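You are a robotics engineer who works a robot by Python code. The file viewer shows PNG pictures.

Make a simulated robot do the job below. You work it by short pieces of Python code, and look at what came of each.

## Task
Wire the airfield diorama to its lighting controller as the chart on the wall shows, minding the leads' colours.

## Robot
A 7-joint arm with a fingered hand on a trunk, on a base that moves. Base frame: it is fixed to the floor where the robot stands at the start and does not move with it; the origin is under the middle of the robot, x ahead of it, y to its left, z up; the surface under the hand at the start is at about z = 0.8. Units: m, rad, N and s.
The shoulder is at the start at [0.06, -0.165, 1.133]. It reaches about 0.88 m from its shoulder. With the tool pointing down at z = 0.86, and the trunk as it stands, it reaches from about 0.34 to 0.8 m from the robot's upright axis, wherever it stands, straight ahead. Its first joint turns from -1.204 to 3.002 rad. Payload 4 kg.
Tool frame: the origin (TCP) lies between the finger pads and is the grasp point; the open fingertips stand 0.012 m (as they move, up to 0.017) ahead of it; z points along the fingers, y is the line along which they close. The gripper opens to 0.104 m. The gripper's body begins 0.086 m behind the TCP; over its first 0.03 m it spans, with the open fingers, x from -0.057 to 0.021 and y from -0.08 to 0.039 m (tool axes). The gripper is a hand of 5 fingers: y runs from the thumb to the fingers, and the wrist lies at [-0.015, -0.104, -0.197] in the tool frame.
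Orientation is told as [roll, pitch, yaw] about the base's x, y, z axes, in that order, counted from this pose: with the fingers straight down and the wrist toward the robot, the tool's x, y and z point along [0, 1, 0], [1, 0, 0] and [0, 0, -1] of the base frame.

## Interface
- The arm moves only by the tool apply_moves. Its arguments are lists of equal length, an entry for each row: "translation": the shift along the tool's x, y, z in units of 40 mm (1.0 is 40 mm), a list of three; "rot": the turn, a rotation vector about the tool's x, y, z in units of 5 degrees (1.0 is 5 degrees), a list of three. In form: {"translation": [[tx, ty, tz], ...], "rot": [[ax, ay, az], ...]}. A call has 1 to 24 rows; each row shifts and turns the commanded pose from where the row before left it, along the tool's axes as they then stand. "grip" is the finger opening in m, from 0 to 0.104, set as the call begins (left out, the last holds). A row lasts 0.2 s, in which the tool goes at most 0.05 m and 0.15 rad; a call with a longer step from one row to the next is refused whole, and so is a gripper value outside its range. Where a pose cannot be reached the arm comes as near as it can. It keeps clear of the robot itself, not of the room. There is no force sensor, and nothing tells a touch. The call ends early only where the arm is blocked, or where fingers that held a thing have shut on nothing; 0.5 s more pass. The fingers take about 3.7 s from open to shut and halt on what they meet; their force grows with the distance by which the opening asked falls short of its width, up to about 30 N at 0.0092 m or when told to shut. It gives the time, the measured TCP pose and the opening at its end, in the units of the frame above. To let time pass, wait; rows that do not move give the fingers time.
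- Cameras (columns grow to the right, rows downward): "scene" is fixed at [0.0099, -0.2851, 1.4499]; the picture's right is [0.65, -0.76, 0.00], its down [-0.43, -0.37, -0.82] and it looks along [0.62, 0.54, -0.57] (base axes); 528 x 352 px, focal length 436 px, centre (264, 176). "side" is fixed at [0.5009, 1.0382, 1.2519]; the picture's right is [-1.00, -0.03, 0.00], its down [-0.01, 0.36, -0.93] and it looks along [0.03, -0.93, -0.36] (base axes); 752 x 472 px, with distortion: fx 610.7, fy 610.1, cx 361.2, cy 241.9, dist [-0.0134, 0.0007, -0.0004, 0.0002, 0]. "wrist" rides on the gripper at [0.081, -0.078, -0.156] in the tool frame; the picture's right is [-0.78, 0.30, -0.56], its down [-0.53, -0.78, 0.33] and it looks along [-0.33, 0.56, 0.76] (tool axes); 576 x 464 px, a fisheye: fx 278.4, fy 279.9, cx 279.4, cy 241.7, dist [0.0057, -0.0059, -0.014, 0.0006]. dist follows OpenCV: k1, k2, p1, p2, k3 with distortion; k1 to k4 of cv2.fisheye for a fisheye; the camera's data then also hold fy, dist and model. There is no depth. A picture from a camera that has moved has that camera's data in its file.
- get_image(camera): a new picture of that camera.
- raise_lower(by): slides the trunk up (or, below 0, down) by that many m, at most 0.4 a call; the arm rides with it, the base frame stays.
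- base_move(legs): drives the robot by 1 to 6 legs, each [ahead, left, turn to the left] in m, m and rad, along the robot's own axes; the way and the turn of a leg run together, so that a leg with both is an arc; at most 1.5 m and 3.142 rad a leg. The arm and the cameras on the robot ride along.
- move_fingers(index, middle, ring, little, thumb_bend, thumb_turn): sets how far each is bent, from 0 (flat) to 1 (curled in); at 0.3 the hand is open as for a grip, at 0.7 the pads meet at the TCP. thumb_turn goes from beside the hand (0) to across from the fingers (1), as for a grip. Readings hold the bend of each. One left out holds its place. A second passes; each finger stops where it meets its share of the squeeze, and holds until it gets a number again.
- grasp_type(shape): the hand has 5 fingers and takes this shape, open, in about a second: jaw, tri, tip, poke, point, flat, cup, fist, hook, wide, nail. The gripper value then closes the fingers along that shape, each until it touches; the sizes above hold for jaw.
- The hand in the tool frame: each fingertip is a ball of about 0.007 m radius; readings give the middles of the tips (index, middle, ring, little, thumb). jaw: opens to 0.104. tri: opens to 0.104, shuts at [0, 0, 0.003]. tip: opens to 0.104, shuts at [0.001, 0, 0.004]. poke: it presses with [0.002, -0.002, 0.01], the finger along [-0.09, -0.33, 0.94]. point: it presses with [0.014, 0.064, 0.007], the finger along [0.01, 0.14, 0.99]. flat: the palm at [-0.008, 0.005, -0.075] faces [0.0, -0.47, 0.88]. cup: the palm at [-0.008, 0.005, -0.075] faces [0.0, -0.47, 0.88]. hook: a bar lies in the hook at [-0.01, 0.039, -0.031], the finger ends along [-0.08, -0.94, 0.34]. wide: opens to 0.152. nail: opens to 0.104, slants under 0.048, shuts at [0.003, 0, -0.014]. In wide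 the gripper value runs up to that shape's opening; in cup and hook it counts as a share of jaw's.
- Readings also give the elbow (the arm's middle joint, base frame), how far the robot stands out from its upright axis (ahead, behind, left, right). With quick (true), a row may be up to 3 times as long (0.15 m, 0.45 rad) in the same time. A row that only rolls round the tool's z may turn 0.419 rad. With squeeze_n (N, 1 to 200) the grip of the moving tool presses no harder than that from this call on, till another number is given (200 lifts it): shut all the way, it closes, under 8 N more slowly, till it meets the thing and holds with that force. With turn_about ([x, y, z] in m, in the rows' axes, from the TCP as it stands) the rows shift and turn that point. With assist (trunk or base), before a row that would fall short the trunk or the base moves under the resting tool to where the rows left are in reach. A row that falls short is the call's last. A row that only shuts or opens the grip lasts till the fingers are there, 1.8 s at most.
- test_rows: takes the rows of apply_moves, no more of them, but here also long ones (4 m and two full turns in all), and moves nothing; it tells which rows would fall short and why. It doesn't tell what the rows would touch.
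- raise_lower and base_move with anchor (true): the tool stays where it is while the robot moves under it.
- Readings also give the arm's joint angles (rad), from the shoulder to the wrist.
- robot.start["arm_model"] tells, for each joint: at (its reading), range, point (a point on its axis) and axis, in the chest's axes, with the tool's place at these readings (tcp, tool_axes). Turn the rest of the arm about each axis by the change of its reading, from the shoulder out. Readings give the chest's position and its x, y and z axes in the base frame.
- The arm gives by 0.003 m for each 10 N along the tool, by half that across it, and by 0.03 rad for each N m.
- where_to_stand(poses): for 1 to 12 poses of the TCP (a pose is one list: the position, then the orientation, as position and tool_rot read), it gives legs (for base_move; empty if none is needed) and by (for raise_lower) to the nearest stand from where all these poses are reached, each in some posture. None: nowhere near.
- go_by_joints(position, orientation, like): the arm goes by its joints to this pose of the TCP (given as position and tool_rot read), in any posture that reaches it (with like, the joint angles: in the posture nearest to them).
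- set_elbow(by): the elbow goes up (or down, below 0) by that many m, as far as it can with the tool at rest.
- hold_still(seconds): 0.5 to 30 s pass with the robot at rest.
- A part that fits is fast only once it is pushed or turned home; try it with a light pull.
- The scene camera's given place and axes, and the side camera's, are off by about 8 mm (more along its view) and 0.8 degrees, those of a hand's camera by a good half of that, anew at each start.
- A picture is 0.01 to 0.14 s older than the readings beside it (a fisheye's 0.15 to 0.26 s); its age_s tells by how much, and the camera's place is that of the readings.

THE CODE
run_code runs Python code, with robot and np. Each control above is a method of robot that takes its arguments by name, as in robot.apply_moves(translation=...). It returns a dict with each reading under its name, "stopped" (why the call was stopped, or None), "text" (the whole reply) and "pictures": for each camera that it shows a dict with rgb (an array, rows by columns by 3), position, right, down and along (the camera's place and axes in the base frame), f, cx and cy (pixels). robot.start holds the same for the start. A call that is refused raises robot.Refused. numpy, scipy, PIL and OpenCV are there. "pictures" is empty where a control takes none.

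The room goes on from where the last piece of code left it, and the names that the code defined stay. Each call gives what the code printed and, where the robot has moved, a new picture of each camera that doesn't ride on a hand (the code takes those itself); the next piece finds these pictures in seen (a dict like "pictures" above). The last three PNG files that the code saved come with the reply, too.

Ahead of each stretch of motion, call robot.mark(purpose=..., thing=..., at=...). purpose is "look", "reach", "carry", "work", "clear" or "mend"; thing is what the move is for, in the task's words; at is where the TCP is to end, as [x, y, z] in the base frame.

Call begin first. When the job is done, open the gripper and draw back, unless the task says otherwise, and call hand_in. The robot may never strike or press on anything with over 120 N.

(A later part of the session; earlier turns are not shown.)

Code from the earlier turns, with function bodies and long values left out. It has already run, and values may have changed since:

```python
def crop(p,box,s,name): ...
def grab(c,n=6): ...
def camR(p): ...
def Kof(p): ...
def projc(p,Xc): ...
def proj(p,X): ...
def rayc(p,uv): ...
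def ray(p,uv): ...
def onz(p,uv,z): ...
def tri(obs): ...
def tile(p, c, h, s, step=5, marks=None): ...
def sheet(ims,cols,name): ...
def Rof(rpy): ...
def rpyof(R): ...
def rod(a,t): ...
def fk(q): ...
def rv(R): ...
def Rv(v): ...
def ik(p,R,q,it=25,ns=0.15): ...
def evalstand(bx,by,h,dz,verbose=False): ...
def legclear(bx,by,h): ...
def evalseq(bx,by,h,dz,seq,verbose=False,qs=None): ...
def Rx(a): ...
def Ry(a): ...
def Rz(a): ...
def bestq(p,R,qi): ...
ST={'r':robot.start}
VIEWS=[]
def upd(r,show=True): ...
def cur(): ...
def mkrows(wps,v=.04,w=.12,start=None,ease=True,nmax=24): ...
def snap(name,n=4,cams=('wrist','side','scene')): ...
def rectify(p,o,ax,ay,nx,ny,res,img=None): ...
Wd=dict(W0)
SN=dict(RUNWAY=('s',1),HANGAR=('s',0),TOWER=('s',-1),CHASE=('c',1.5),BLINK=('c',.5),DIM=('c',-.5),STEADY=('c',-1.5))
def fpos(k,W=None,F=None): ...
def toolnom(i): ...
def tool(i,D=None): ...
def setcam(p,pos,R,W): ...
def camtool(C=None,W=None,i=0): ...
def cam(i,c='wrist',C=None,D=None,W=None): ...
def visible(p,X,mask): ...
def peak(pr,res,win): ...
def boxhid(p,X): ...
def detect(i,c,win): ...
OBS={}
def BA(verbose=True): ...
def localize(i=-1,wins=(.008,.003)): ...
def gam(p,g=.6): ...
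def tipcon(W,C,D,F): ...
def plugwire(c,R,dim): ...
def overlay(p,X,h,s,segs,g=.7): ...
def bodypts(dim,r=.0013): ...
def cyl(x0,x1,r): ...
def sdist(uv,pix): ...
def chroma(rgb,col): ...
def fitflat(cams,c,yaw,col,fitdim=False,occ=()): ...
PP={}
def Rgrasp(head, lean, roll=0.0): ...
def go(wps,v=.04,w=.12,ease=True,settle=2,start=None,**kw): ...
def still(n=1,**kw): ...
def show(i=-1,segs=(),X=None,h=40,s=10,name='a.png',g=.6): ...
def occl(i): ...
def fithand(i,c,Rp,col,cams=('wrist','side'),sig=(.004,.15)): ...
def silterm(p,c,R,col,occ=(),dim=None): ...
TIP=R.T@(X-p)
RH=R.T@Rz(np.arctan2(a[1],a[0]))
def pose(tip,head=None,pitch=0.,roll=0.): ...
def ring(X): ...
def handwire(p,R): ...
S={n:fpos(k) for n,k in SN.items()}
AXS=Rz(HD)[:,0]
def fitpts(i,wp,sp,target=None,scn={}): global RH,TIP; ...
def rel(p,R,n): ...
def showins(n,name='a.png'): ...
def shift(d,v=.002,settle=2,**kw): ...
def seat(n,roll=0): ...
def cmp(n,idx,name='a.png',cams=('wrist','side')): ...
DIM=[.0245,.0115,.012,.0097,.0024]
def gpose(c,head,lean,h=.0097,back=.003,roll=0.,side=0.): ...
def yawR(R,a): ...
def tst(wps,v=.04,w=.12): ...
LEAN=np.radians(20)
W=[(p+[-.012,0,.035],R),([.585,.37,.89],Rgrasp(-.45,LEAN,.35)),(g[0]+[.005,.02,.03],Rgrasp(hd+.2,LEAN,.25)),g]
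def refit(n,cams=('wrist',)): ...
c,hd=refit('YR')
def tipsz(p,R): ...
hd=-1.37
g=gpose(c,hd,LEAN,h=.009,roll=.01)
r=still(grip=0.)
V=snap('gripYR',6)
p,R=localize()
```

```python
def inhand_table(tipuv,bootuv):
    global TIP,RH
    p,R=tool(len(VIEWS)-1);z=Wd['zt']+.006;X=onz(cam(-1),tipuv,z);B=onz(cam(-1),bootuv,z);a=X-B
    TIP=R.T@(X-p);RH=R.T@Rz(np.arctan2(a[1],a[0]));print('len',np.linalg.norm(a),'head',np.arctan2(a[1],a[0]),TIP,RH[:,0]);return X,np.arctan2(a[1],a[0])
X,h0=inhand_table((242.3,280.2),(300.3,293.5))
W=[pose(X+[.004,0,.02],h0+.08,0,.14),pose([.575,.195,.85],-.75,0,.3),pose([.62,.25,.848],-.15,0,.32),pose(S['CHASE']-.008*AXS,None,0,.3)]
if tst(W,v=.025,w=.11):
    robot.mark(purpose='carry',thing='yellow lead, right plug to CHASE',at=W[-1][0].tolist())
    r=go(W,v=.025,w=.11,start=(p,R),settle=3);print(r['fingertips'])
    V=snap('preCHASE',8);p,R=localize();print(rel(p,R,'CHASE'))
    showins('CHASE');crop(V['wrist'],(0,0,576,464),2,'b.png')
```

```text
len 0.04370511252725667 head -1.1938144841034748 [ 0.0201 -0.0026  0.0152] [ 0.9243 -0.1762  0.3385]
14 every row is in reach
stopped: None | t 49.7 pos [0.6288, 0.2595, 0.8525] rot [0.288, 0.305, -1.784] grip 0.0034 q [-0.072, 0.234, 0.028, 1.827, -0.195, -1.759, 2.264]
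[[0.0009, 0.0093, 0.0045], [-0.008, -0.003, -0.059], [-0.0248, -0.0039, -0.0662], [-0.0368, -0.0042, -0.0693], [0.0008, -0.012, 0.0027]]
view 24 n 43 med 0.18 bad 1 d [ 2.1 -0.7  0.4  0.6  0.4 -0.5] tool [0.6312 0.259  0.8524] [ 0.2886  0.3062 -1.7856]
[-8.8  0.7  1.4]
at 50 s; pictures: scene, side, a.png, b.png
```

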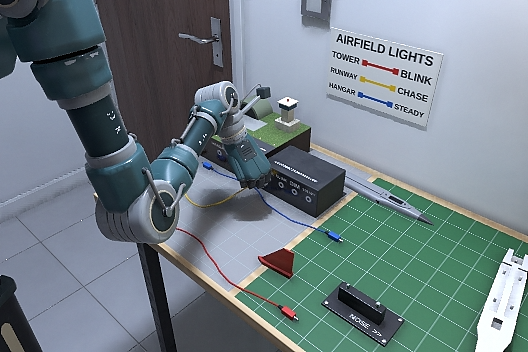

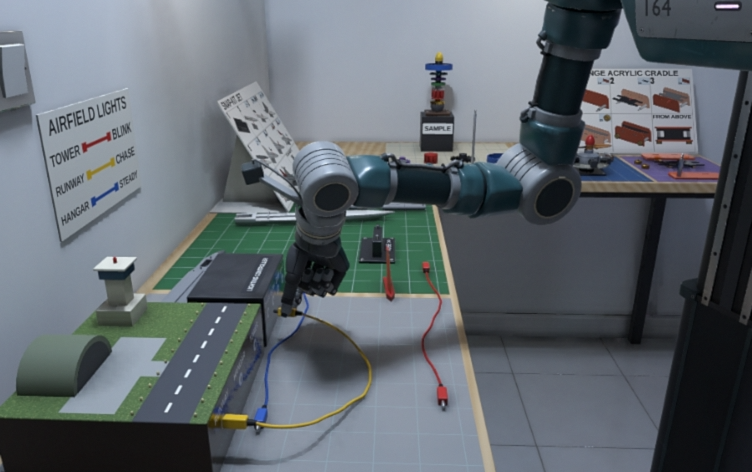

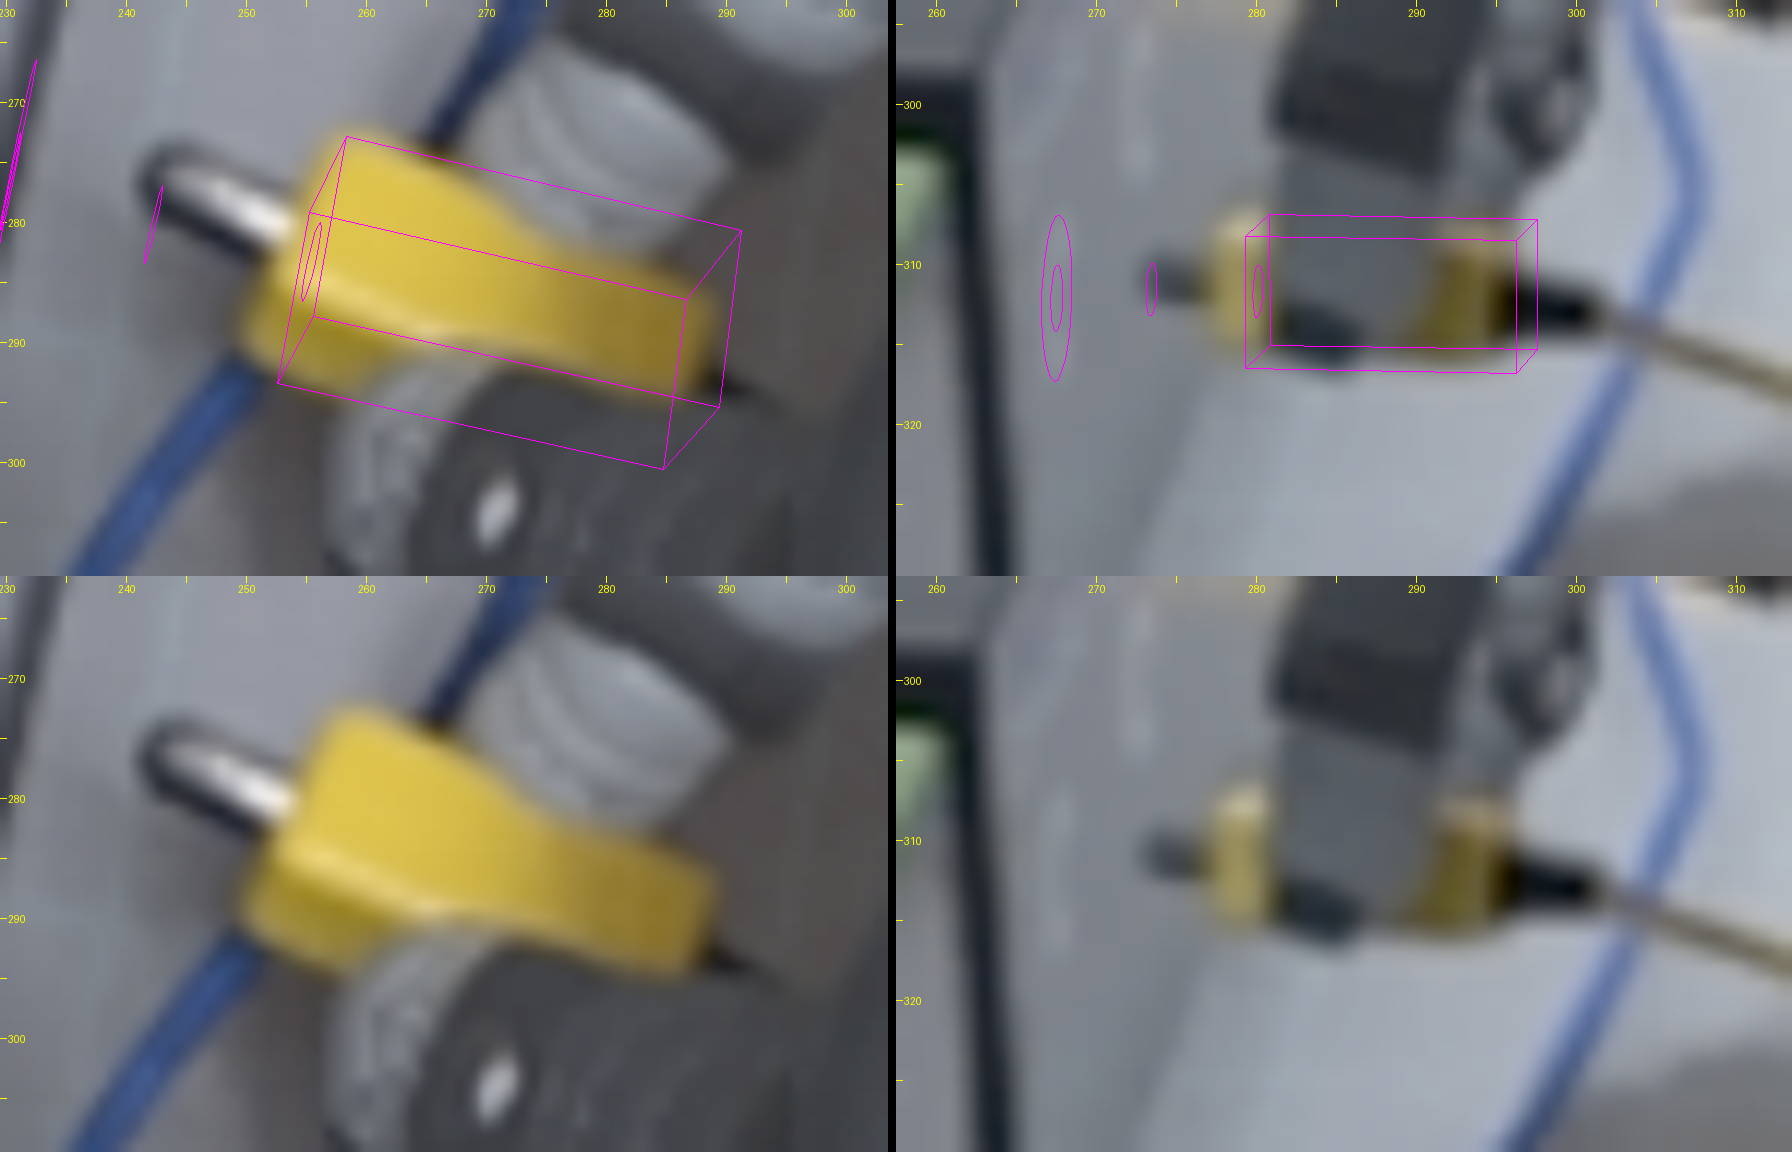

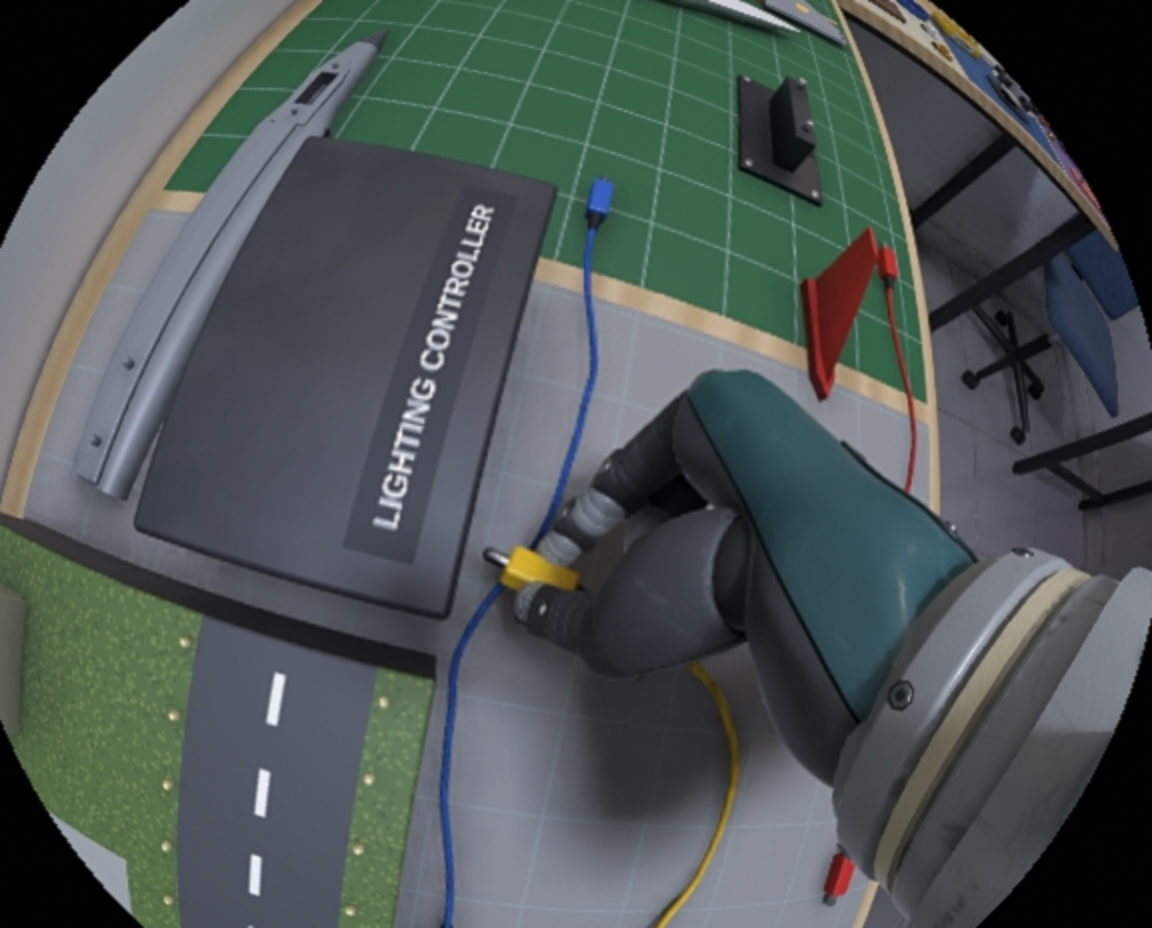

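```python
for k in [(i,'wrist') for i in (1,9,10,11,14,16,17,18,19,20,23)]: OBS.pop(k,None)
BA();S={n:fpos(k) for n,k in SN.items()};HD=Wd['da'];AXS=Rz(HD)[:,0];print(S);p,R=tool(len(VIEWS)-1)
tip,e=fitpts(-1,dict(tip=(241.3,275.8),fr=(257.7,271.8),rr=(289,286),flb=(249.3,290)),dict(tip=(272.9,310.8),boot=(301.2,313.2)),'CHASE')
```

```text
0 start scene 81 med 0.08 max 0.3 
0 start side 43 med 0.15 max 0.5 
0 start wrist 47 med 0.1 max 0.3 [-0.8  0.7  0.1  0.  -2.3  0.1]
2 in wrist 41 med 0.11 max 0.4 [ 1.3 -1.5 -0.3 -0.1 -0.4 -1.6]
3 half wrist 45 med 0.1 max 0.3 [-0.3  0.9 -0.7 -1.2 -0.1  0.7]
4 stand wrist 36 med 0.11 max 0.4 [ 0.3  0.7 -0.6 -1.9  0.5  0.9]
5 preYL wrist 29 med 0.1 max 0.4 [-0.3  0.3  5.8  0.2  1.   0.2]
7 preYL3 wrist 30 med 0.12 max 0.3 [ 0.3 -0.1 -0.3  0.6  0.1 -0.3]
8 overYL wrist 25 med 0.11 max 0.3 [-0.8 -0.   0.1  0.1 -1.3  0. ]
12 preRUN wrist 21 med 0.08 max 1.1 [-1.2 -0.1  0.2  0.   0.5 -2.3]
13 nearRUN wrist 18 med 0.04 max 0.4 [ 0.6  0.3 -0.4  0.4  0.5 -0.7]
15 nearRUN3 wrist 18 med 0.08 max 0.4 [-0.2  0.1  0.1  0.6  0.5 -1.6]
21 overYR wrist 27 med 0.12 max 0.7 [ 0.5 -0.2 -0.3 -2.1  0.5  2.5]
22 atYR wrist 24 med 0.16 max 0.8 [ 0.8 -0.3  0.   1.8 -3.   1.5]
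24 preCHASE wrist 43 med 0.11 max 1.0 [ 0.6 -0.4  0.5 -0.3  0.2 -0.1]
{'zt': (0.7997, 0.0005), 'gx': (0.5053, 0.0003), 'gy': (0.368, 0.0003), 'gsx': (0.0501, 0.0001), 'gsy': (0.05, 0.0), 'ga': (-0.0211, 0.0011), 'hx': (0.4986, 0.0004), 'hy': (0.0481, 0.0004), 'hsx': (0.05, 0.0001), 'hsy': (0.05, 0.0001), 'ha': (-0.0207, 0.0011), 'hz': (0.0, 0.0001), 'dx': (0.7126, 0.0003), 'dy': (0.4259, 0.0003), 'dz': (0.8797, 0.0005), 'ds': (0.0311, 0.0), 'da': (-0.0212, 0.0011), 'sx': (0.6667, 0.0003), 'sy': (0.4295, 0.0003), 'sz': (0.8447, 0.0005), 'ss': (0.0799, 0.0001), 'cx': (0.662, 0.0003), 'cy': (0.1987, 0.0003), 'cz': (0.8446, 0.0005), 'cs': (0.04, 0.0001), 'ca': (-0.0213, 0.0018), 'pu': (0.2783, 0.1437), 'pv': (0.0444, 0.1666)}
{'scene': array([ 0.0065, -0.0081, -0.0036, -0.0018,  0.0007,  0.0045]), 'side': array([ 0.0023,  0.0066,  0.0005, -0.0025, -0.007 , -0.0072]), 'he': array([-0.0007, -0.0043, -0.0028,  0.0015, -0.0017,  0.0035])} [0.0003 0.0003 0.0004 0.0009 0.0008 0.0013]
extra [-1.4  0.8  0.2 -0.2  3.6 -1.   1.   1.3 -0.3  1.2 -1.6 -0.5]
{'RUNWAY': array([0.6684, 0.5094, 0.8447]), 'HANGAR': array([0.6667, 0.4295, 0.8447]), 'TOWER': array([0.665 , 0.3496, 0.8447]), 'CHASE': array([0.6633, 0.2586, 0.8446]), 'BLINK': array([0.6624, 0.2187, 0.8446]), 'DIM': array([0.6616, 0.1787, 0.8446]), 'STEADY': array([0.6607, 0.1387, 0.8446])}
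res [-0.2 -0.4  0.3  0.4 -0.5 -0.1  0.5  0.1 -0.1 -0.   0.  -0.1] 
tip [0.6559 0.2563 0.8457] rpy [ 0.4345  0.0348 -0.2231] TIP [ 0.023  -0.0005  0.0144] axis [0.9492 0.0188 0.3141]
tip - socket (along,left,up) mm [-7.3 -2.5  1.1]
at 50 s; pictures: none, as the robot has not moved
```

```python
r=go([pose(S['CHASE']-.003*AXS,HD-.04,0,e[0])],v=.003,w=.06,start=(p,R),settle=3);print(r['fingertips'])
V=snap('nearCHASE',8);p,R=localize();print(rel(p,R,'CHASE'))
showins('CHASE')
```

```text
stopped: None | t 51.4 pos [0.6346, 0.2594, 0.85] rot [0.327, 0.306, -1.608] grip 0.0034 q [-0.124, 0.284, 0.01, 1.85, -0.157, -1.644, 2.171]
[[0.0008, 0.0103, 0.0056], [-0.008, -0.003, -0.059], [-0.0248, -0.0039, -0.0662], [-0.0368, -0.0042, -0.0693], [0.0013, -0.0106, 0.0031]]
view 25 n 45 med 0.11 bad 1 d [-0.4 -0.5 -0.4 -0.6 -0.2  1.5] tool [0.634  0.2585 0.8491] [ 0.3271  0.3059 -1.6066]
[-2.8  1.2 -1.3]
at 51 s; pictures: scene, side, a.png
```

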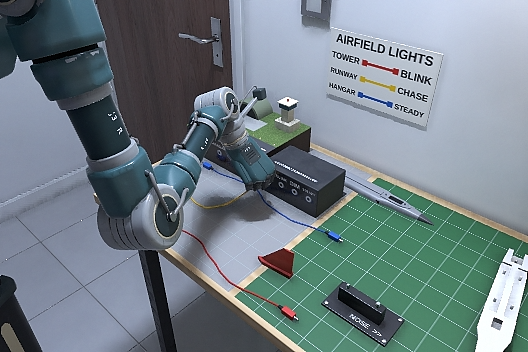

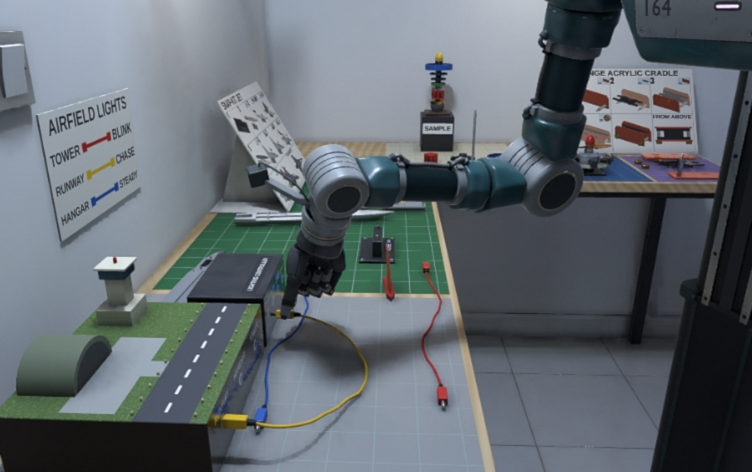

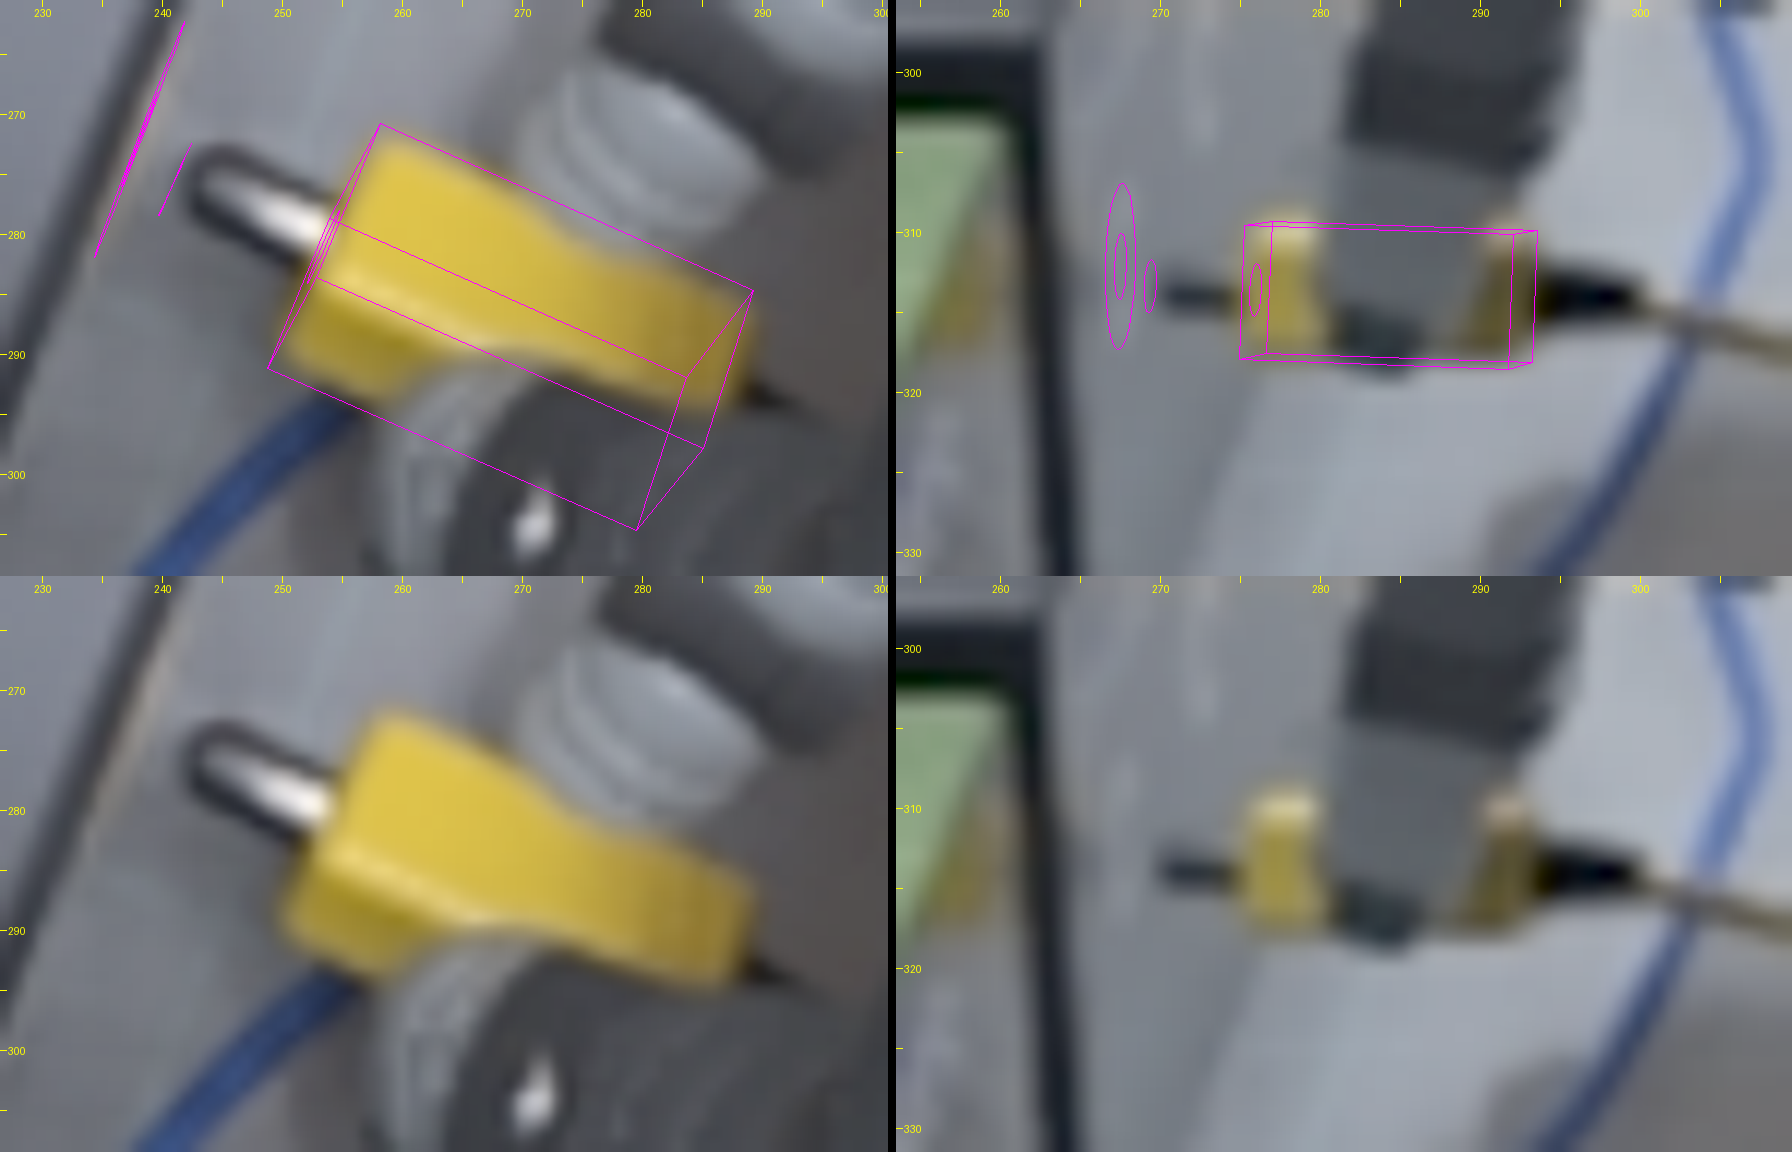

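```python
tip,e=fitpts(-1,dict(tip=(241.9,275.2),fr=(258.5,271.6),rr=(289.5,285.8),flb=(249.8,290)),dict(tip=(269.8,313.3),boot=(299.7,314.2)),'CHASE')
def toward(n,d,p,R): return p+(S[n]+d*AXS-(p+R@TIP)),R
robot.mark(purpose='work',thing='yellow lead, right plug into CHASE',at=toward('CHASE',.0097,p,R)[0].tolist())
r=go([toward('CHASE',-.0012,p,R)],v=.002,start=(p,R),ease=False,settle=2);print(r['fingertips'])
V=snap('mouthCHASE',8);p,R=localize();print(rel(p,R,'CHASE'))
showins('CHASE')
```

```text
res [-0.1 -0.1  0.2  0.2 -0.4 -0.1  0.5 -0.  -0.1 -0.  -0.3 -0.1] 
tip [0.6601 0.2595 0.8432] rpy [ 0.5108  0.0097 -0.0665] TIP [ 0.0227 -0.      0.0142] axis [0.9465 0.0322 0.3211]
tip - socket (along,left,up) mm [-3.2  0.8 -1.4]
stopped: None | t 52.3 pos [0.6371, 0.2566, 0.8498] rot [0.328, 0.307, -1.606] grip 0.0037 q [-0.12, 0.286, 0.016, 1.847, -0.154, -1.642, 2.168]
[[0.0009, 0.0092, 0.0045], [-0.008, -0.003, -0.059], [-0.0248, -0.0039, -0.0662], [-0.0368, -0.0042, -0.0693], [0.0009, -0.0121, 0.003]]
view 26 n 46 med 0.12 bad 1 d [-0.5  0.5  0.6 -0.3  0.9 -1. ] tool [0.6358 0.257  0.8494] [ 0.3266  0.3069 -1.6076]
[-1.3 -0.8 -1.1]
at 52 s; pictures: scene, side, a.png
```

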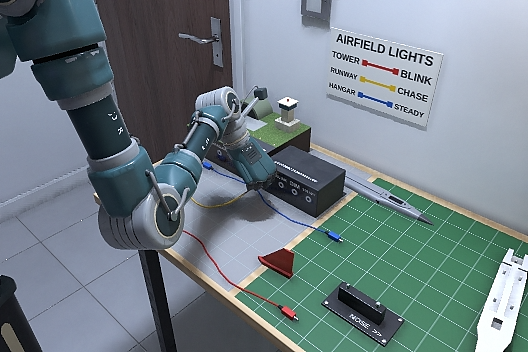

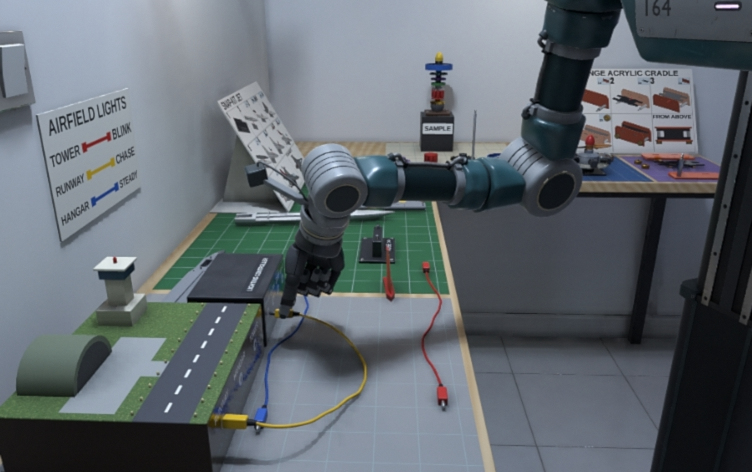

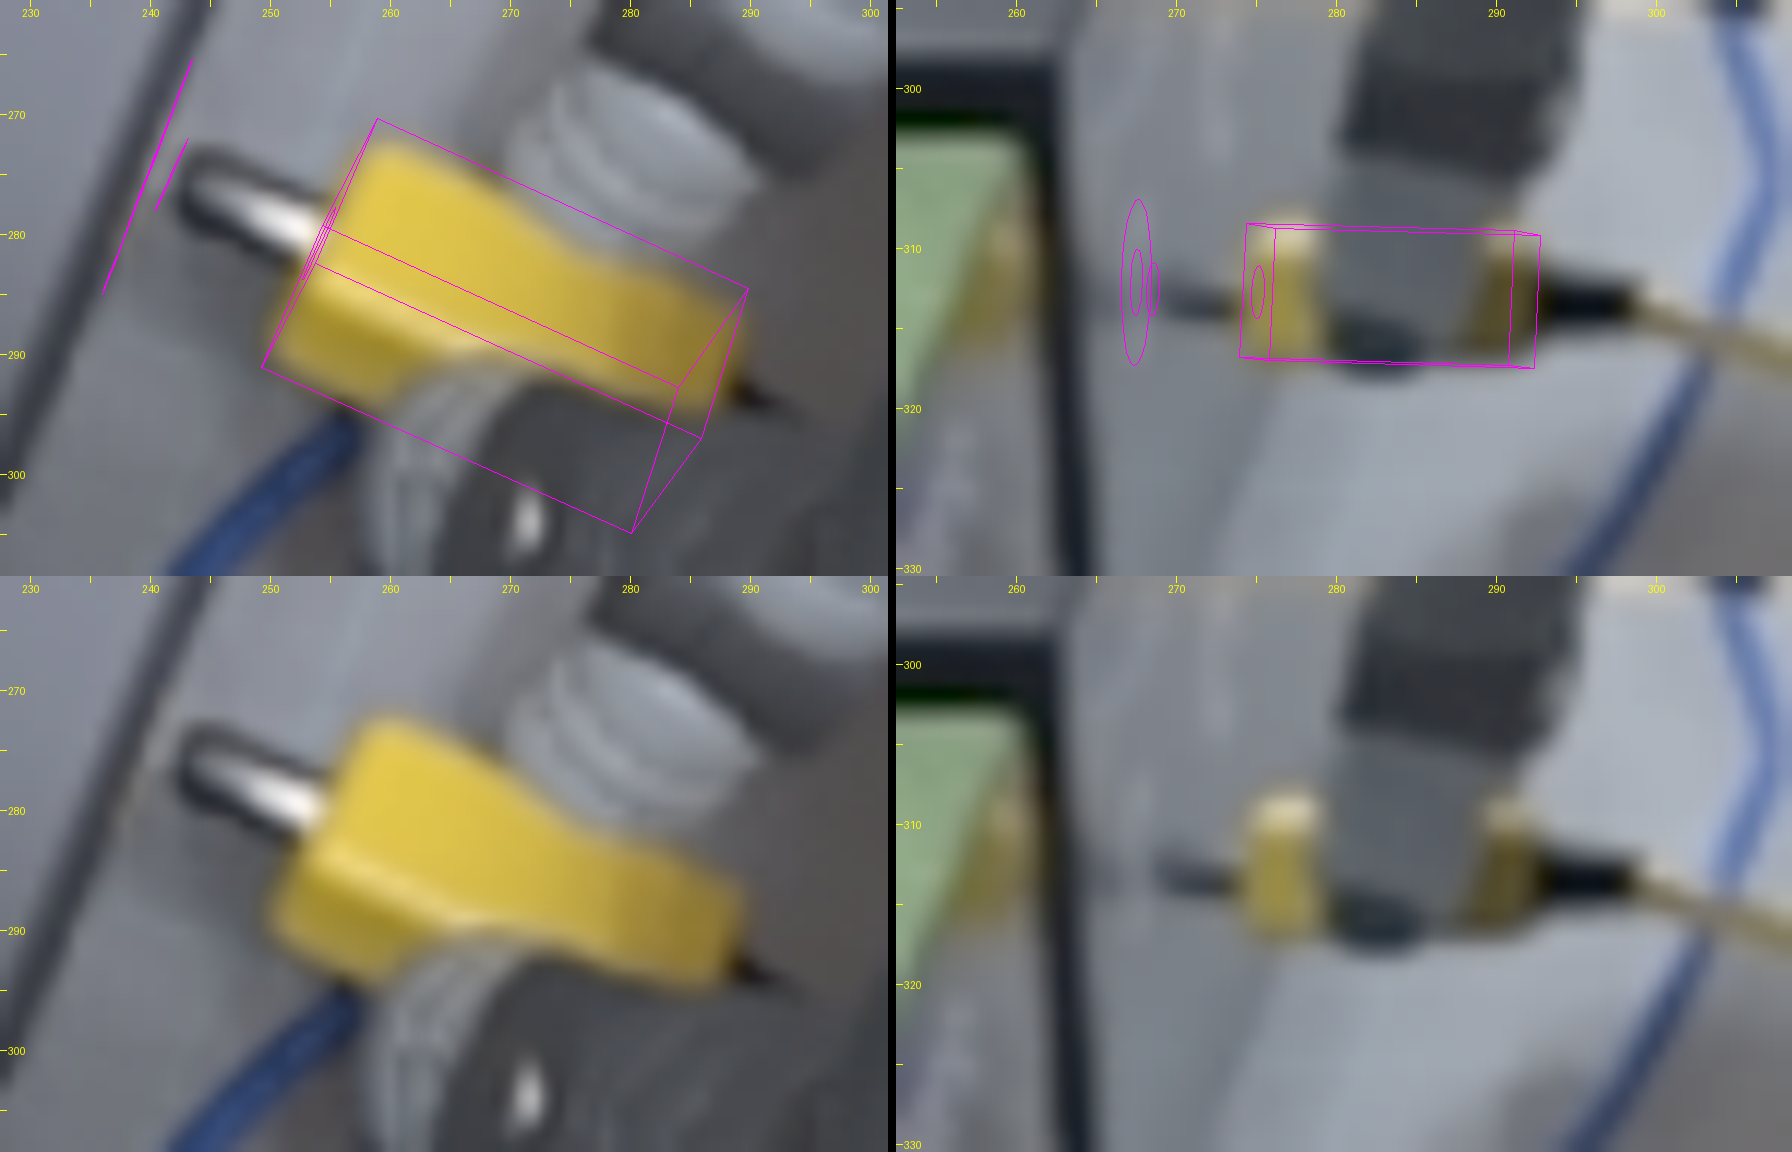

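```python
d=np.array([0,.0003,.0011])
r=go([(p+d+.0003*AXS,R),(p+d+.003*AXS,R),(p+d+.0093*AXS,R)],v=.0015,start=(p,R),ease=False,settle=1);print(r['fingertips'],r['chest position'])
V=snap('halfCHASE',8);p,R=localize();print(rel(p,R,'CHASE'))
showins('CHASE')
```

```text
stopped: None | t 54.2 pos [0.6432, 0.2541, 0.8509] rot [0.324, 0.308, -1.611] grip 0.0029 q [-0.096, 0.29, 0.021, 1.826, -0.147, -1.649, 2.155]
[[0.0011, 0.0094, 0.0052], [-0.008, -0.003, -0.059], [-0.0248, -0.0039, -0.0662], [-0.0368, -0.0042, -0.0693], [-0.0016, -0.01, 0.0017]] [0.1327, 0.3933, 1.3533]
view 27 n 48 med 0.12 bad 1 d [-0.6  1.   0.5 -1.3  1.1  0.2] tool [0.6427 0.2551 0.8512] [ 0.3229  0.3055 -1.6106]
[ 5.6 -2.6  0.7]
at 54 s; pictures: scene, side, a.png
```

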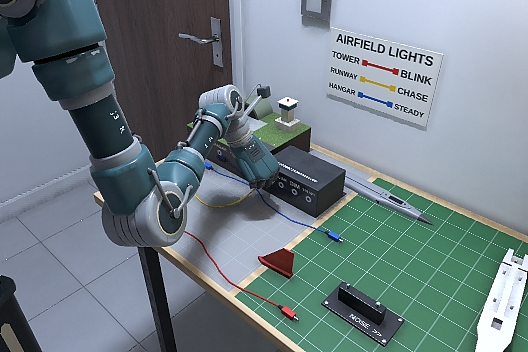

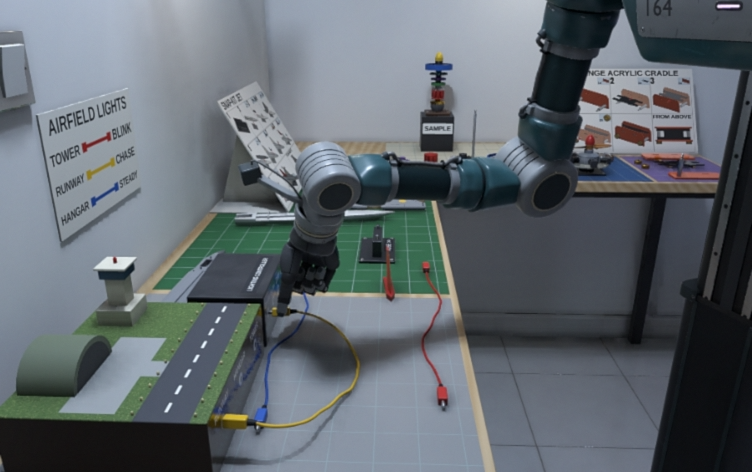

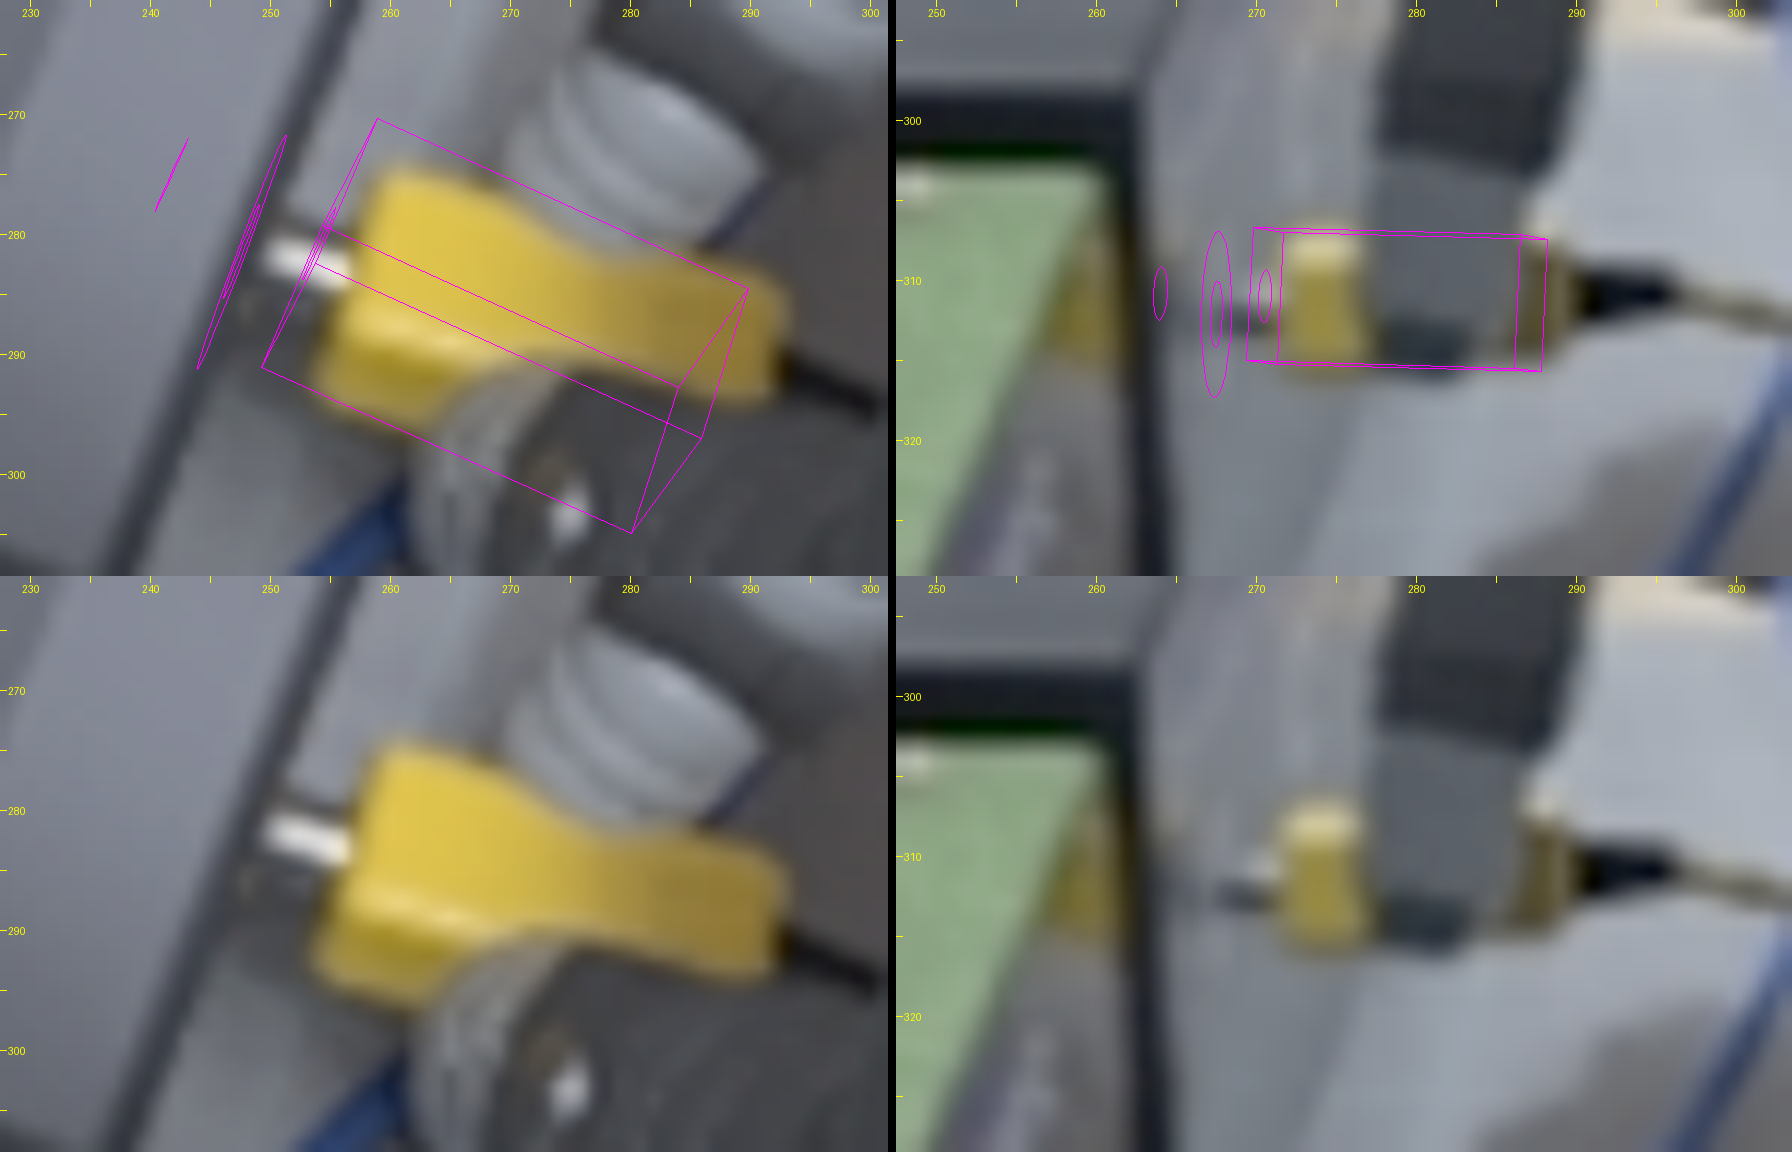

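```python
d=np.array([0,.003,-.0005])
r=go([(p+.85*d+.002*AXS,R),(p+d+.0105*AXS,R)],v=.0018,start=(p,R),ease=False,settle=2);print(r['fingertips'],r['chest position'])
V=snap('inCHASE',8);p,R=localize();print(rel(p,R,'CHASE'))
def showseat(n,roll,idx=(-1,),name='a.png'):
    X=S[n]-.012*AXS
    sheet([overlay(cam(i,c),X,*{'wrist':((37,24),12),'side':((22,14),20)}[c],seat(n,roll),.65) for i in idx for c in('wrist','side')],2,name)
showseat('CHASE',.45,(-2,-1))
```

```text
stopped: None | t 56.1 pos [0.6497, 0.2569, 0.8508] rot [0.317, 0.303, -1.614] grip 0.0027 q [-0.07, 0.286, 0.016, 1.799, -0.152, -1.651, 2.152]
[[0.0014, 0.011, 0.0045], [-0.008, -0.003, -0.059], [-0.0248, -0.0039, -0.0662], [-0.0368, -0.0042, -0.0693], [-0.0007, -0.0091, 0.0014]] [0.1309, 0.3925, 1.3528]
view 28 n 46 med 0.12 bad 1 d [ 0.1  0.1  0.5 -0.3  0.   0.1] tool [0.6487 0.2573 0.8506] [ 0.3186  0.3031 -1.6142]
[11.5 -0.3 -0.1]
at 56 s; pictures: scene, side, a.png
```

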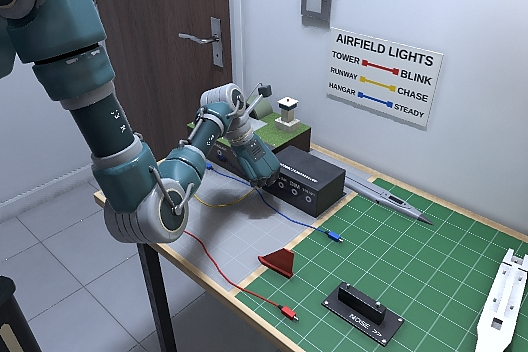

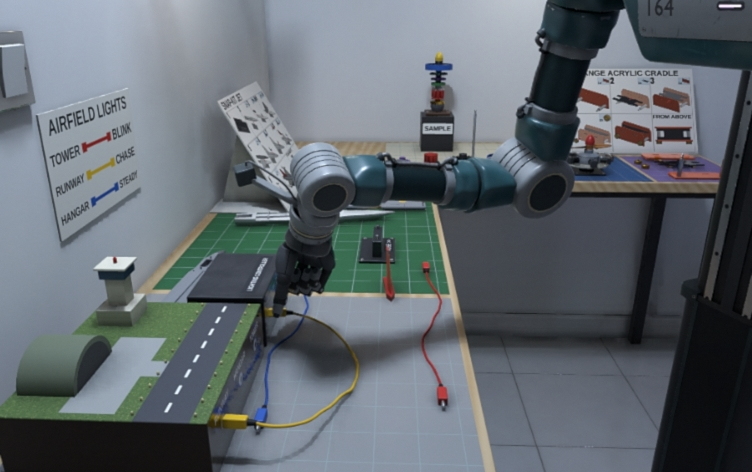

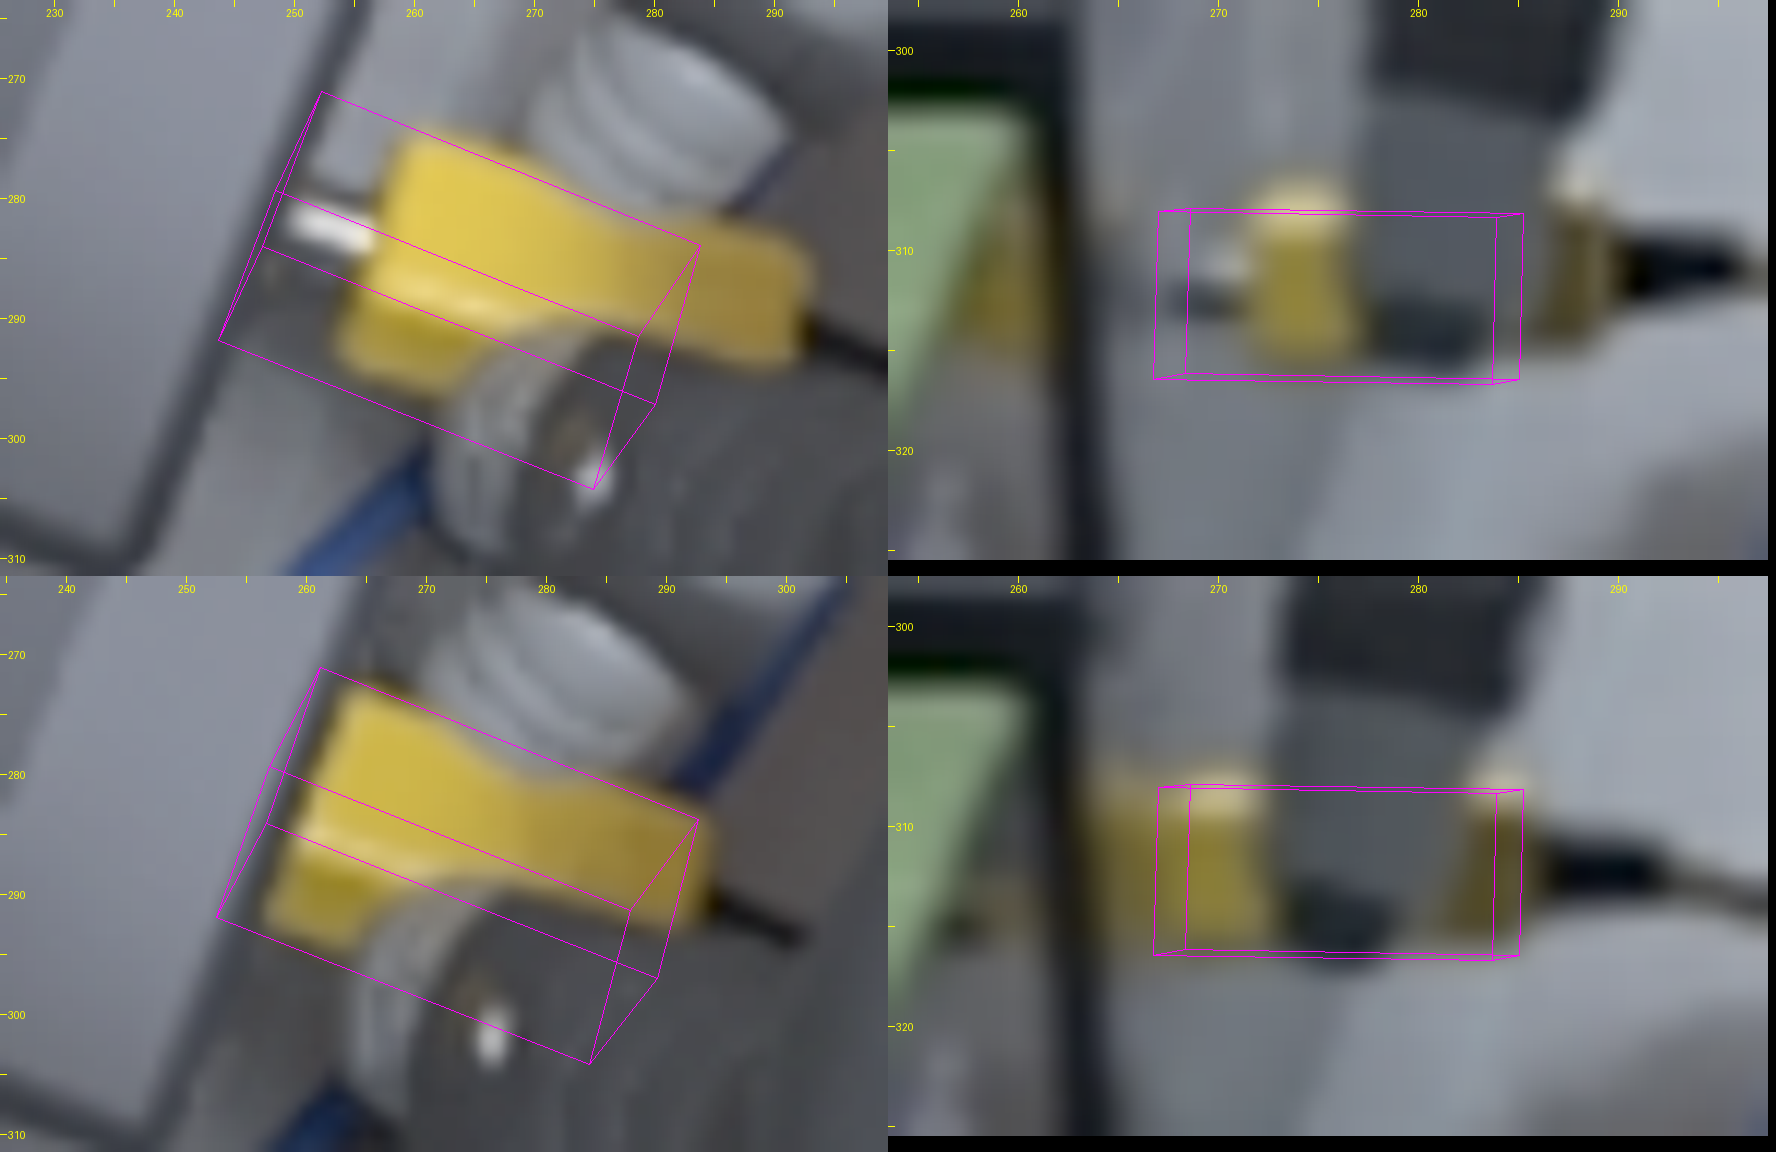

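```python
r=shift(.0025*AXS);print(r['fingertips'],r['chest position'])
V=snap('inCHASE2',8);p,R=localize();print(rel(p,R,'CHASE'))
r=shift(-.013*AXS+[0,-.002,0],v=.003);print(r['fingertips'],r['chest position'])
V=snap('pullCHASE',8);p,R=localize();print(rel(p,R,'CHASE'))
showseat('CHASE',.45,(-2,-1))
```

```text
stopped: None | t 57.2 pos [0.6518, 0.2572, 0.8506] rot [0.317, 0.306, -1.615] grip 0.0027 q [-0.059, 0.286, 0.017, 1.789, -0.148, -1.653, 2.149]
[[0.0014, 0.011, 0.0045], [-0.008, -0.003, -0.059], [-0.0248, -0.0039, -0.0662], [-0.0368, -0.0042, -0.0693], [-0.003, -0.0085, 0.0012]] [0.1293, 0.3932, 1.3526]
view 29 n 46 med 0.15 bad 1 d [-1.7  0.1  0.2 -1.2  1.7 -0.2] tool [0.6496 0.2575 0.8507] [ 0.3148  0.3042 -1.6157]
[12.4 -0.1 -0. ]
stopped: None | t 58.7 pos [0.6487, 0.2576, 0.8505] rot [0.33, 0.306, -1.609] grip 0.0027 q [-0.087, 0.295, 0.009, 1.82, -0.148, -1.644, 2.169]
[[0.0014, 0.011, 0.0045], [-0.008, -0.003, -0.059], [-0.0248, -0.0039, -0.0662], [-0.0368, -0.0042, -0.0693], [-0.0007, -0.0085, 0.0018]] [0.1344, 0.3935, 1.3534]
view 30 n 47 med 0.13 bad 1 d [ 0.3  0.1  0.2 -0.8  0.7  0.2] tool [0.6485 0.258  0.8504] [ 0.3297  0.3055 -1.6094]
[11.3  0.4  0. ]
at 59 s; pictures: scene, side, a.png
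```

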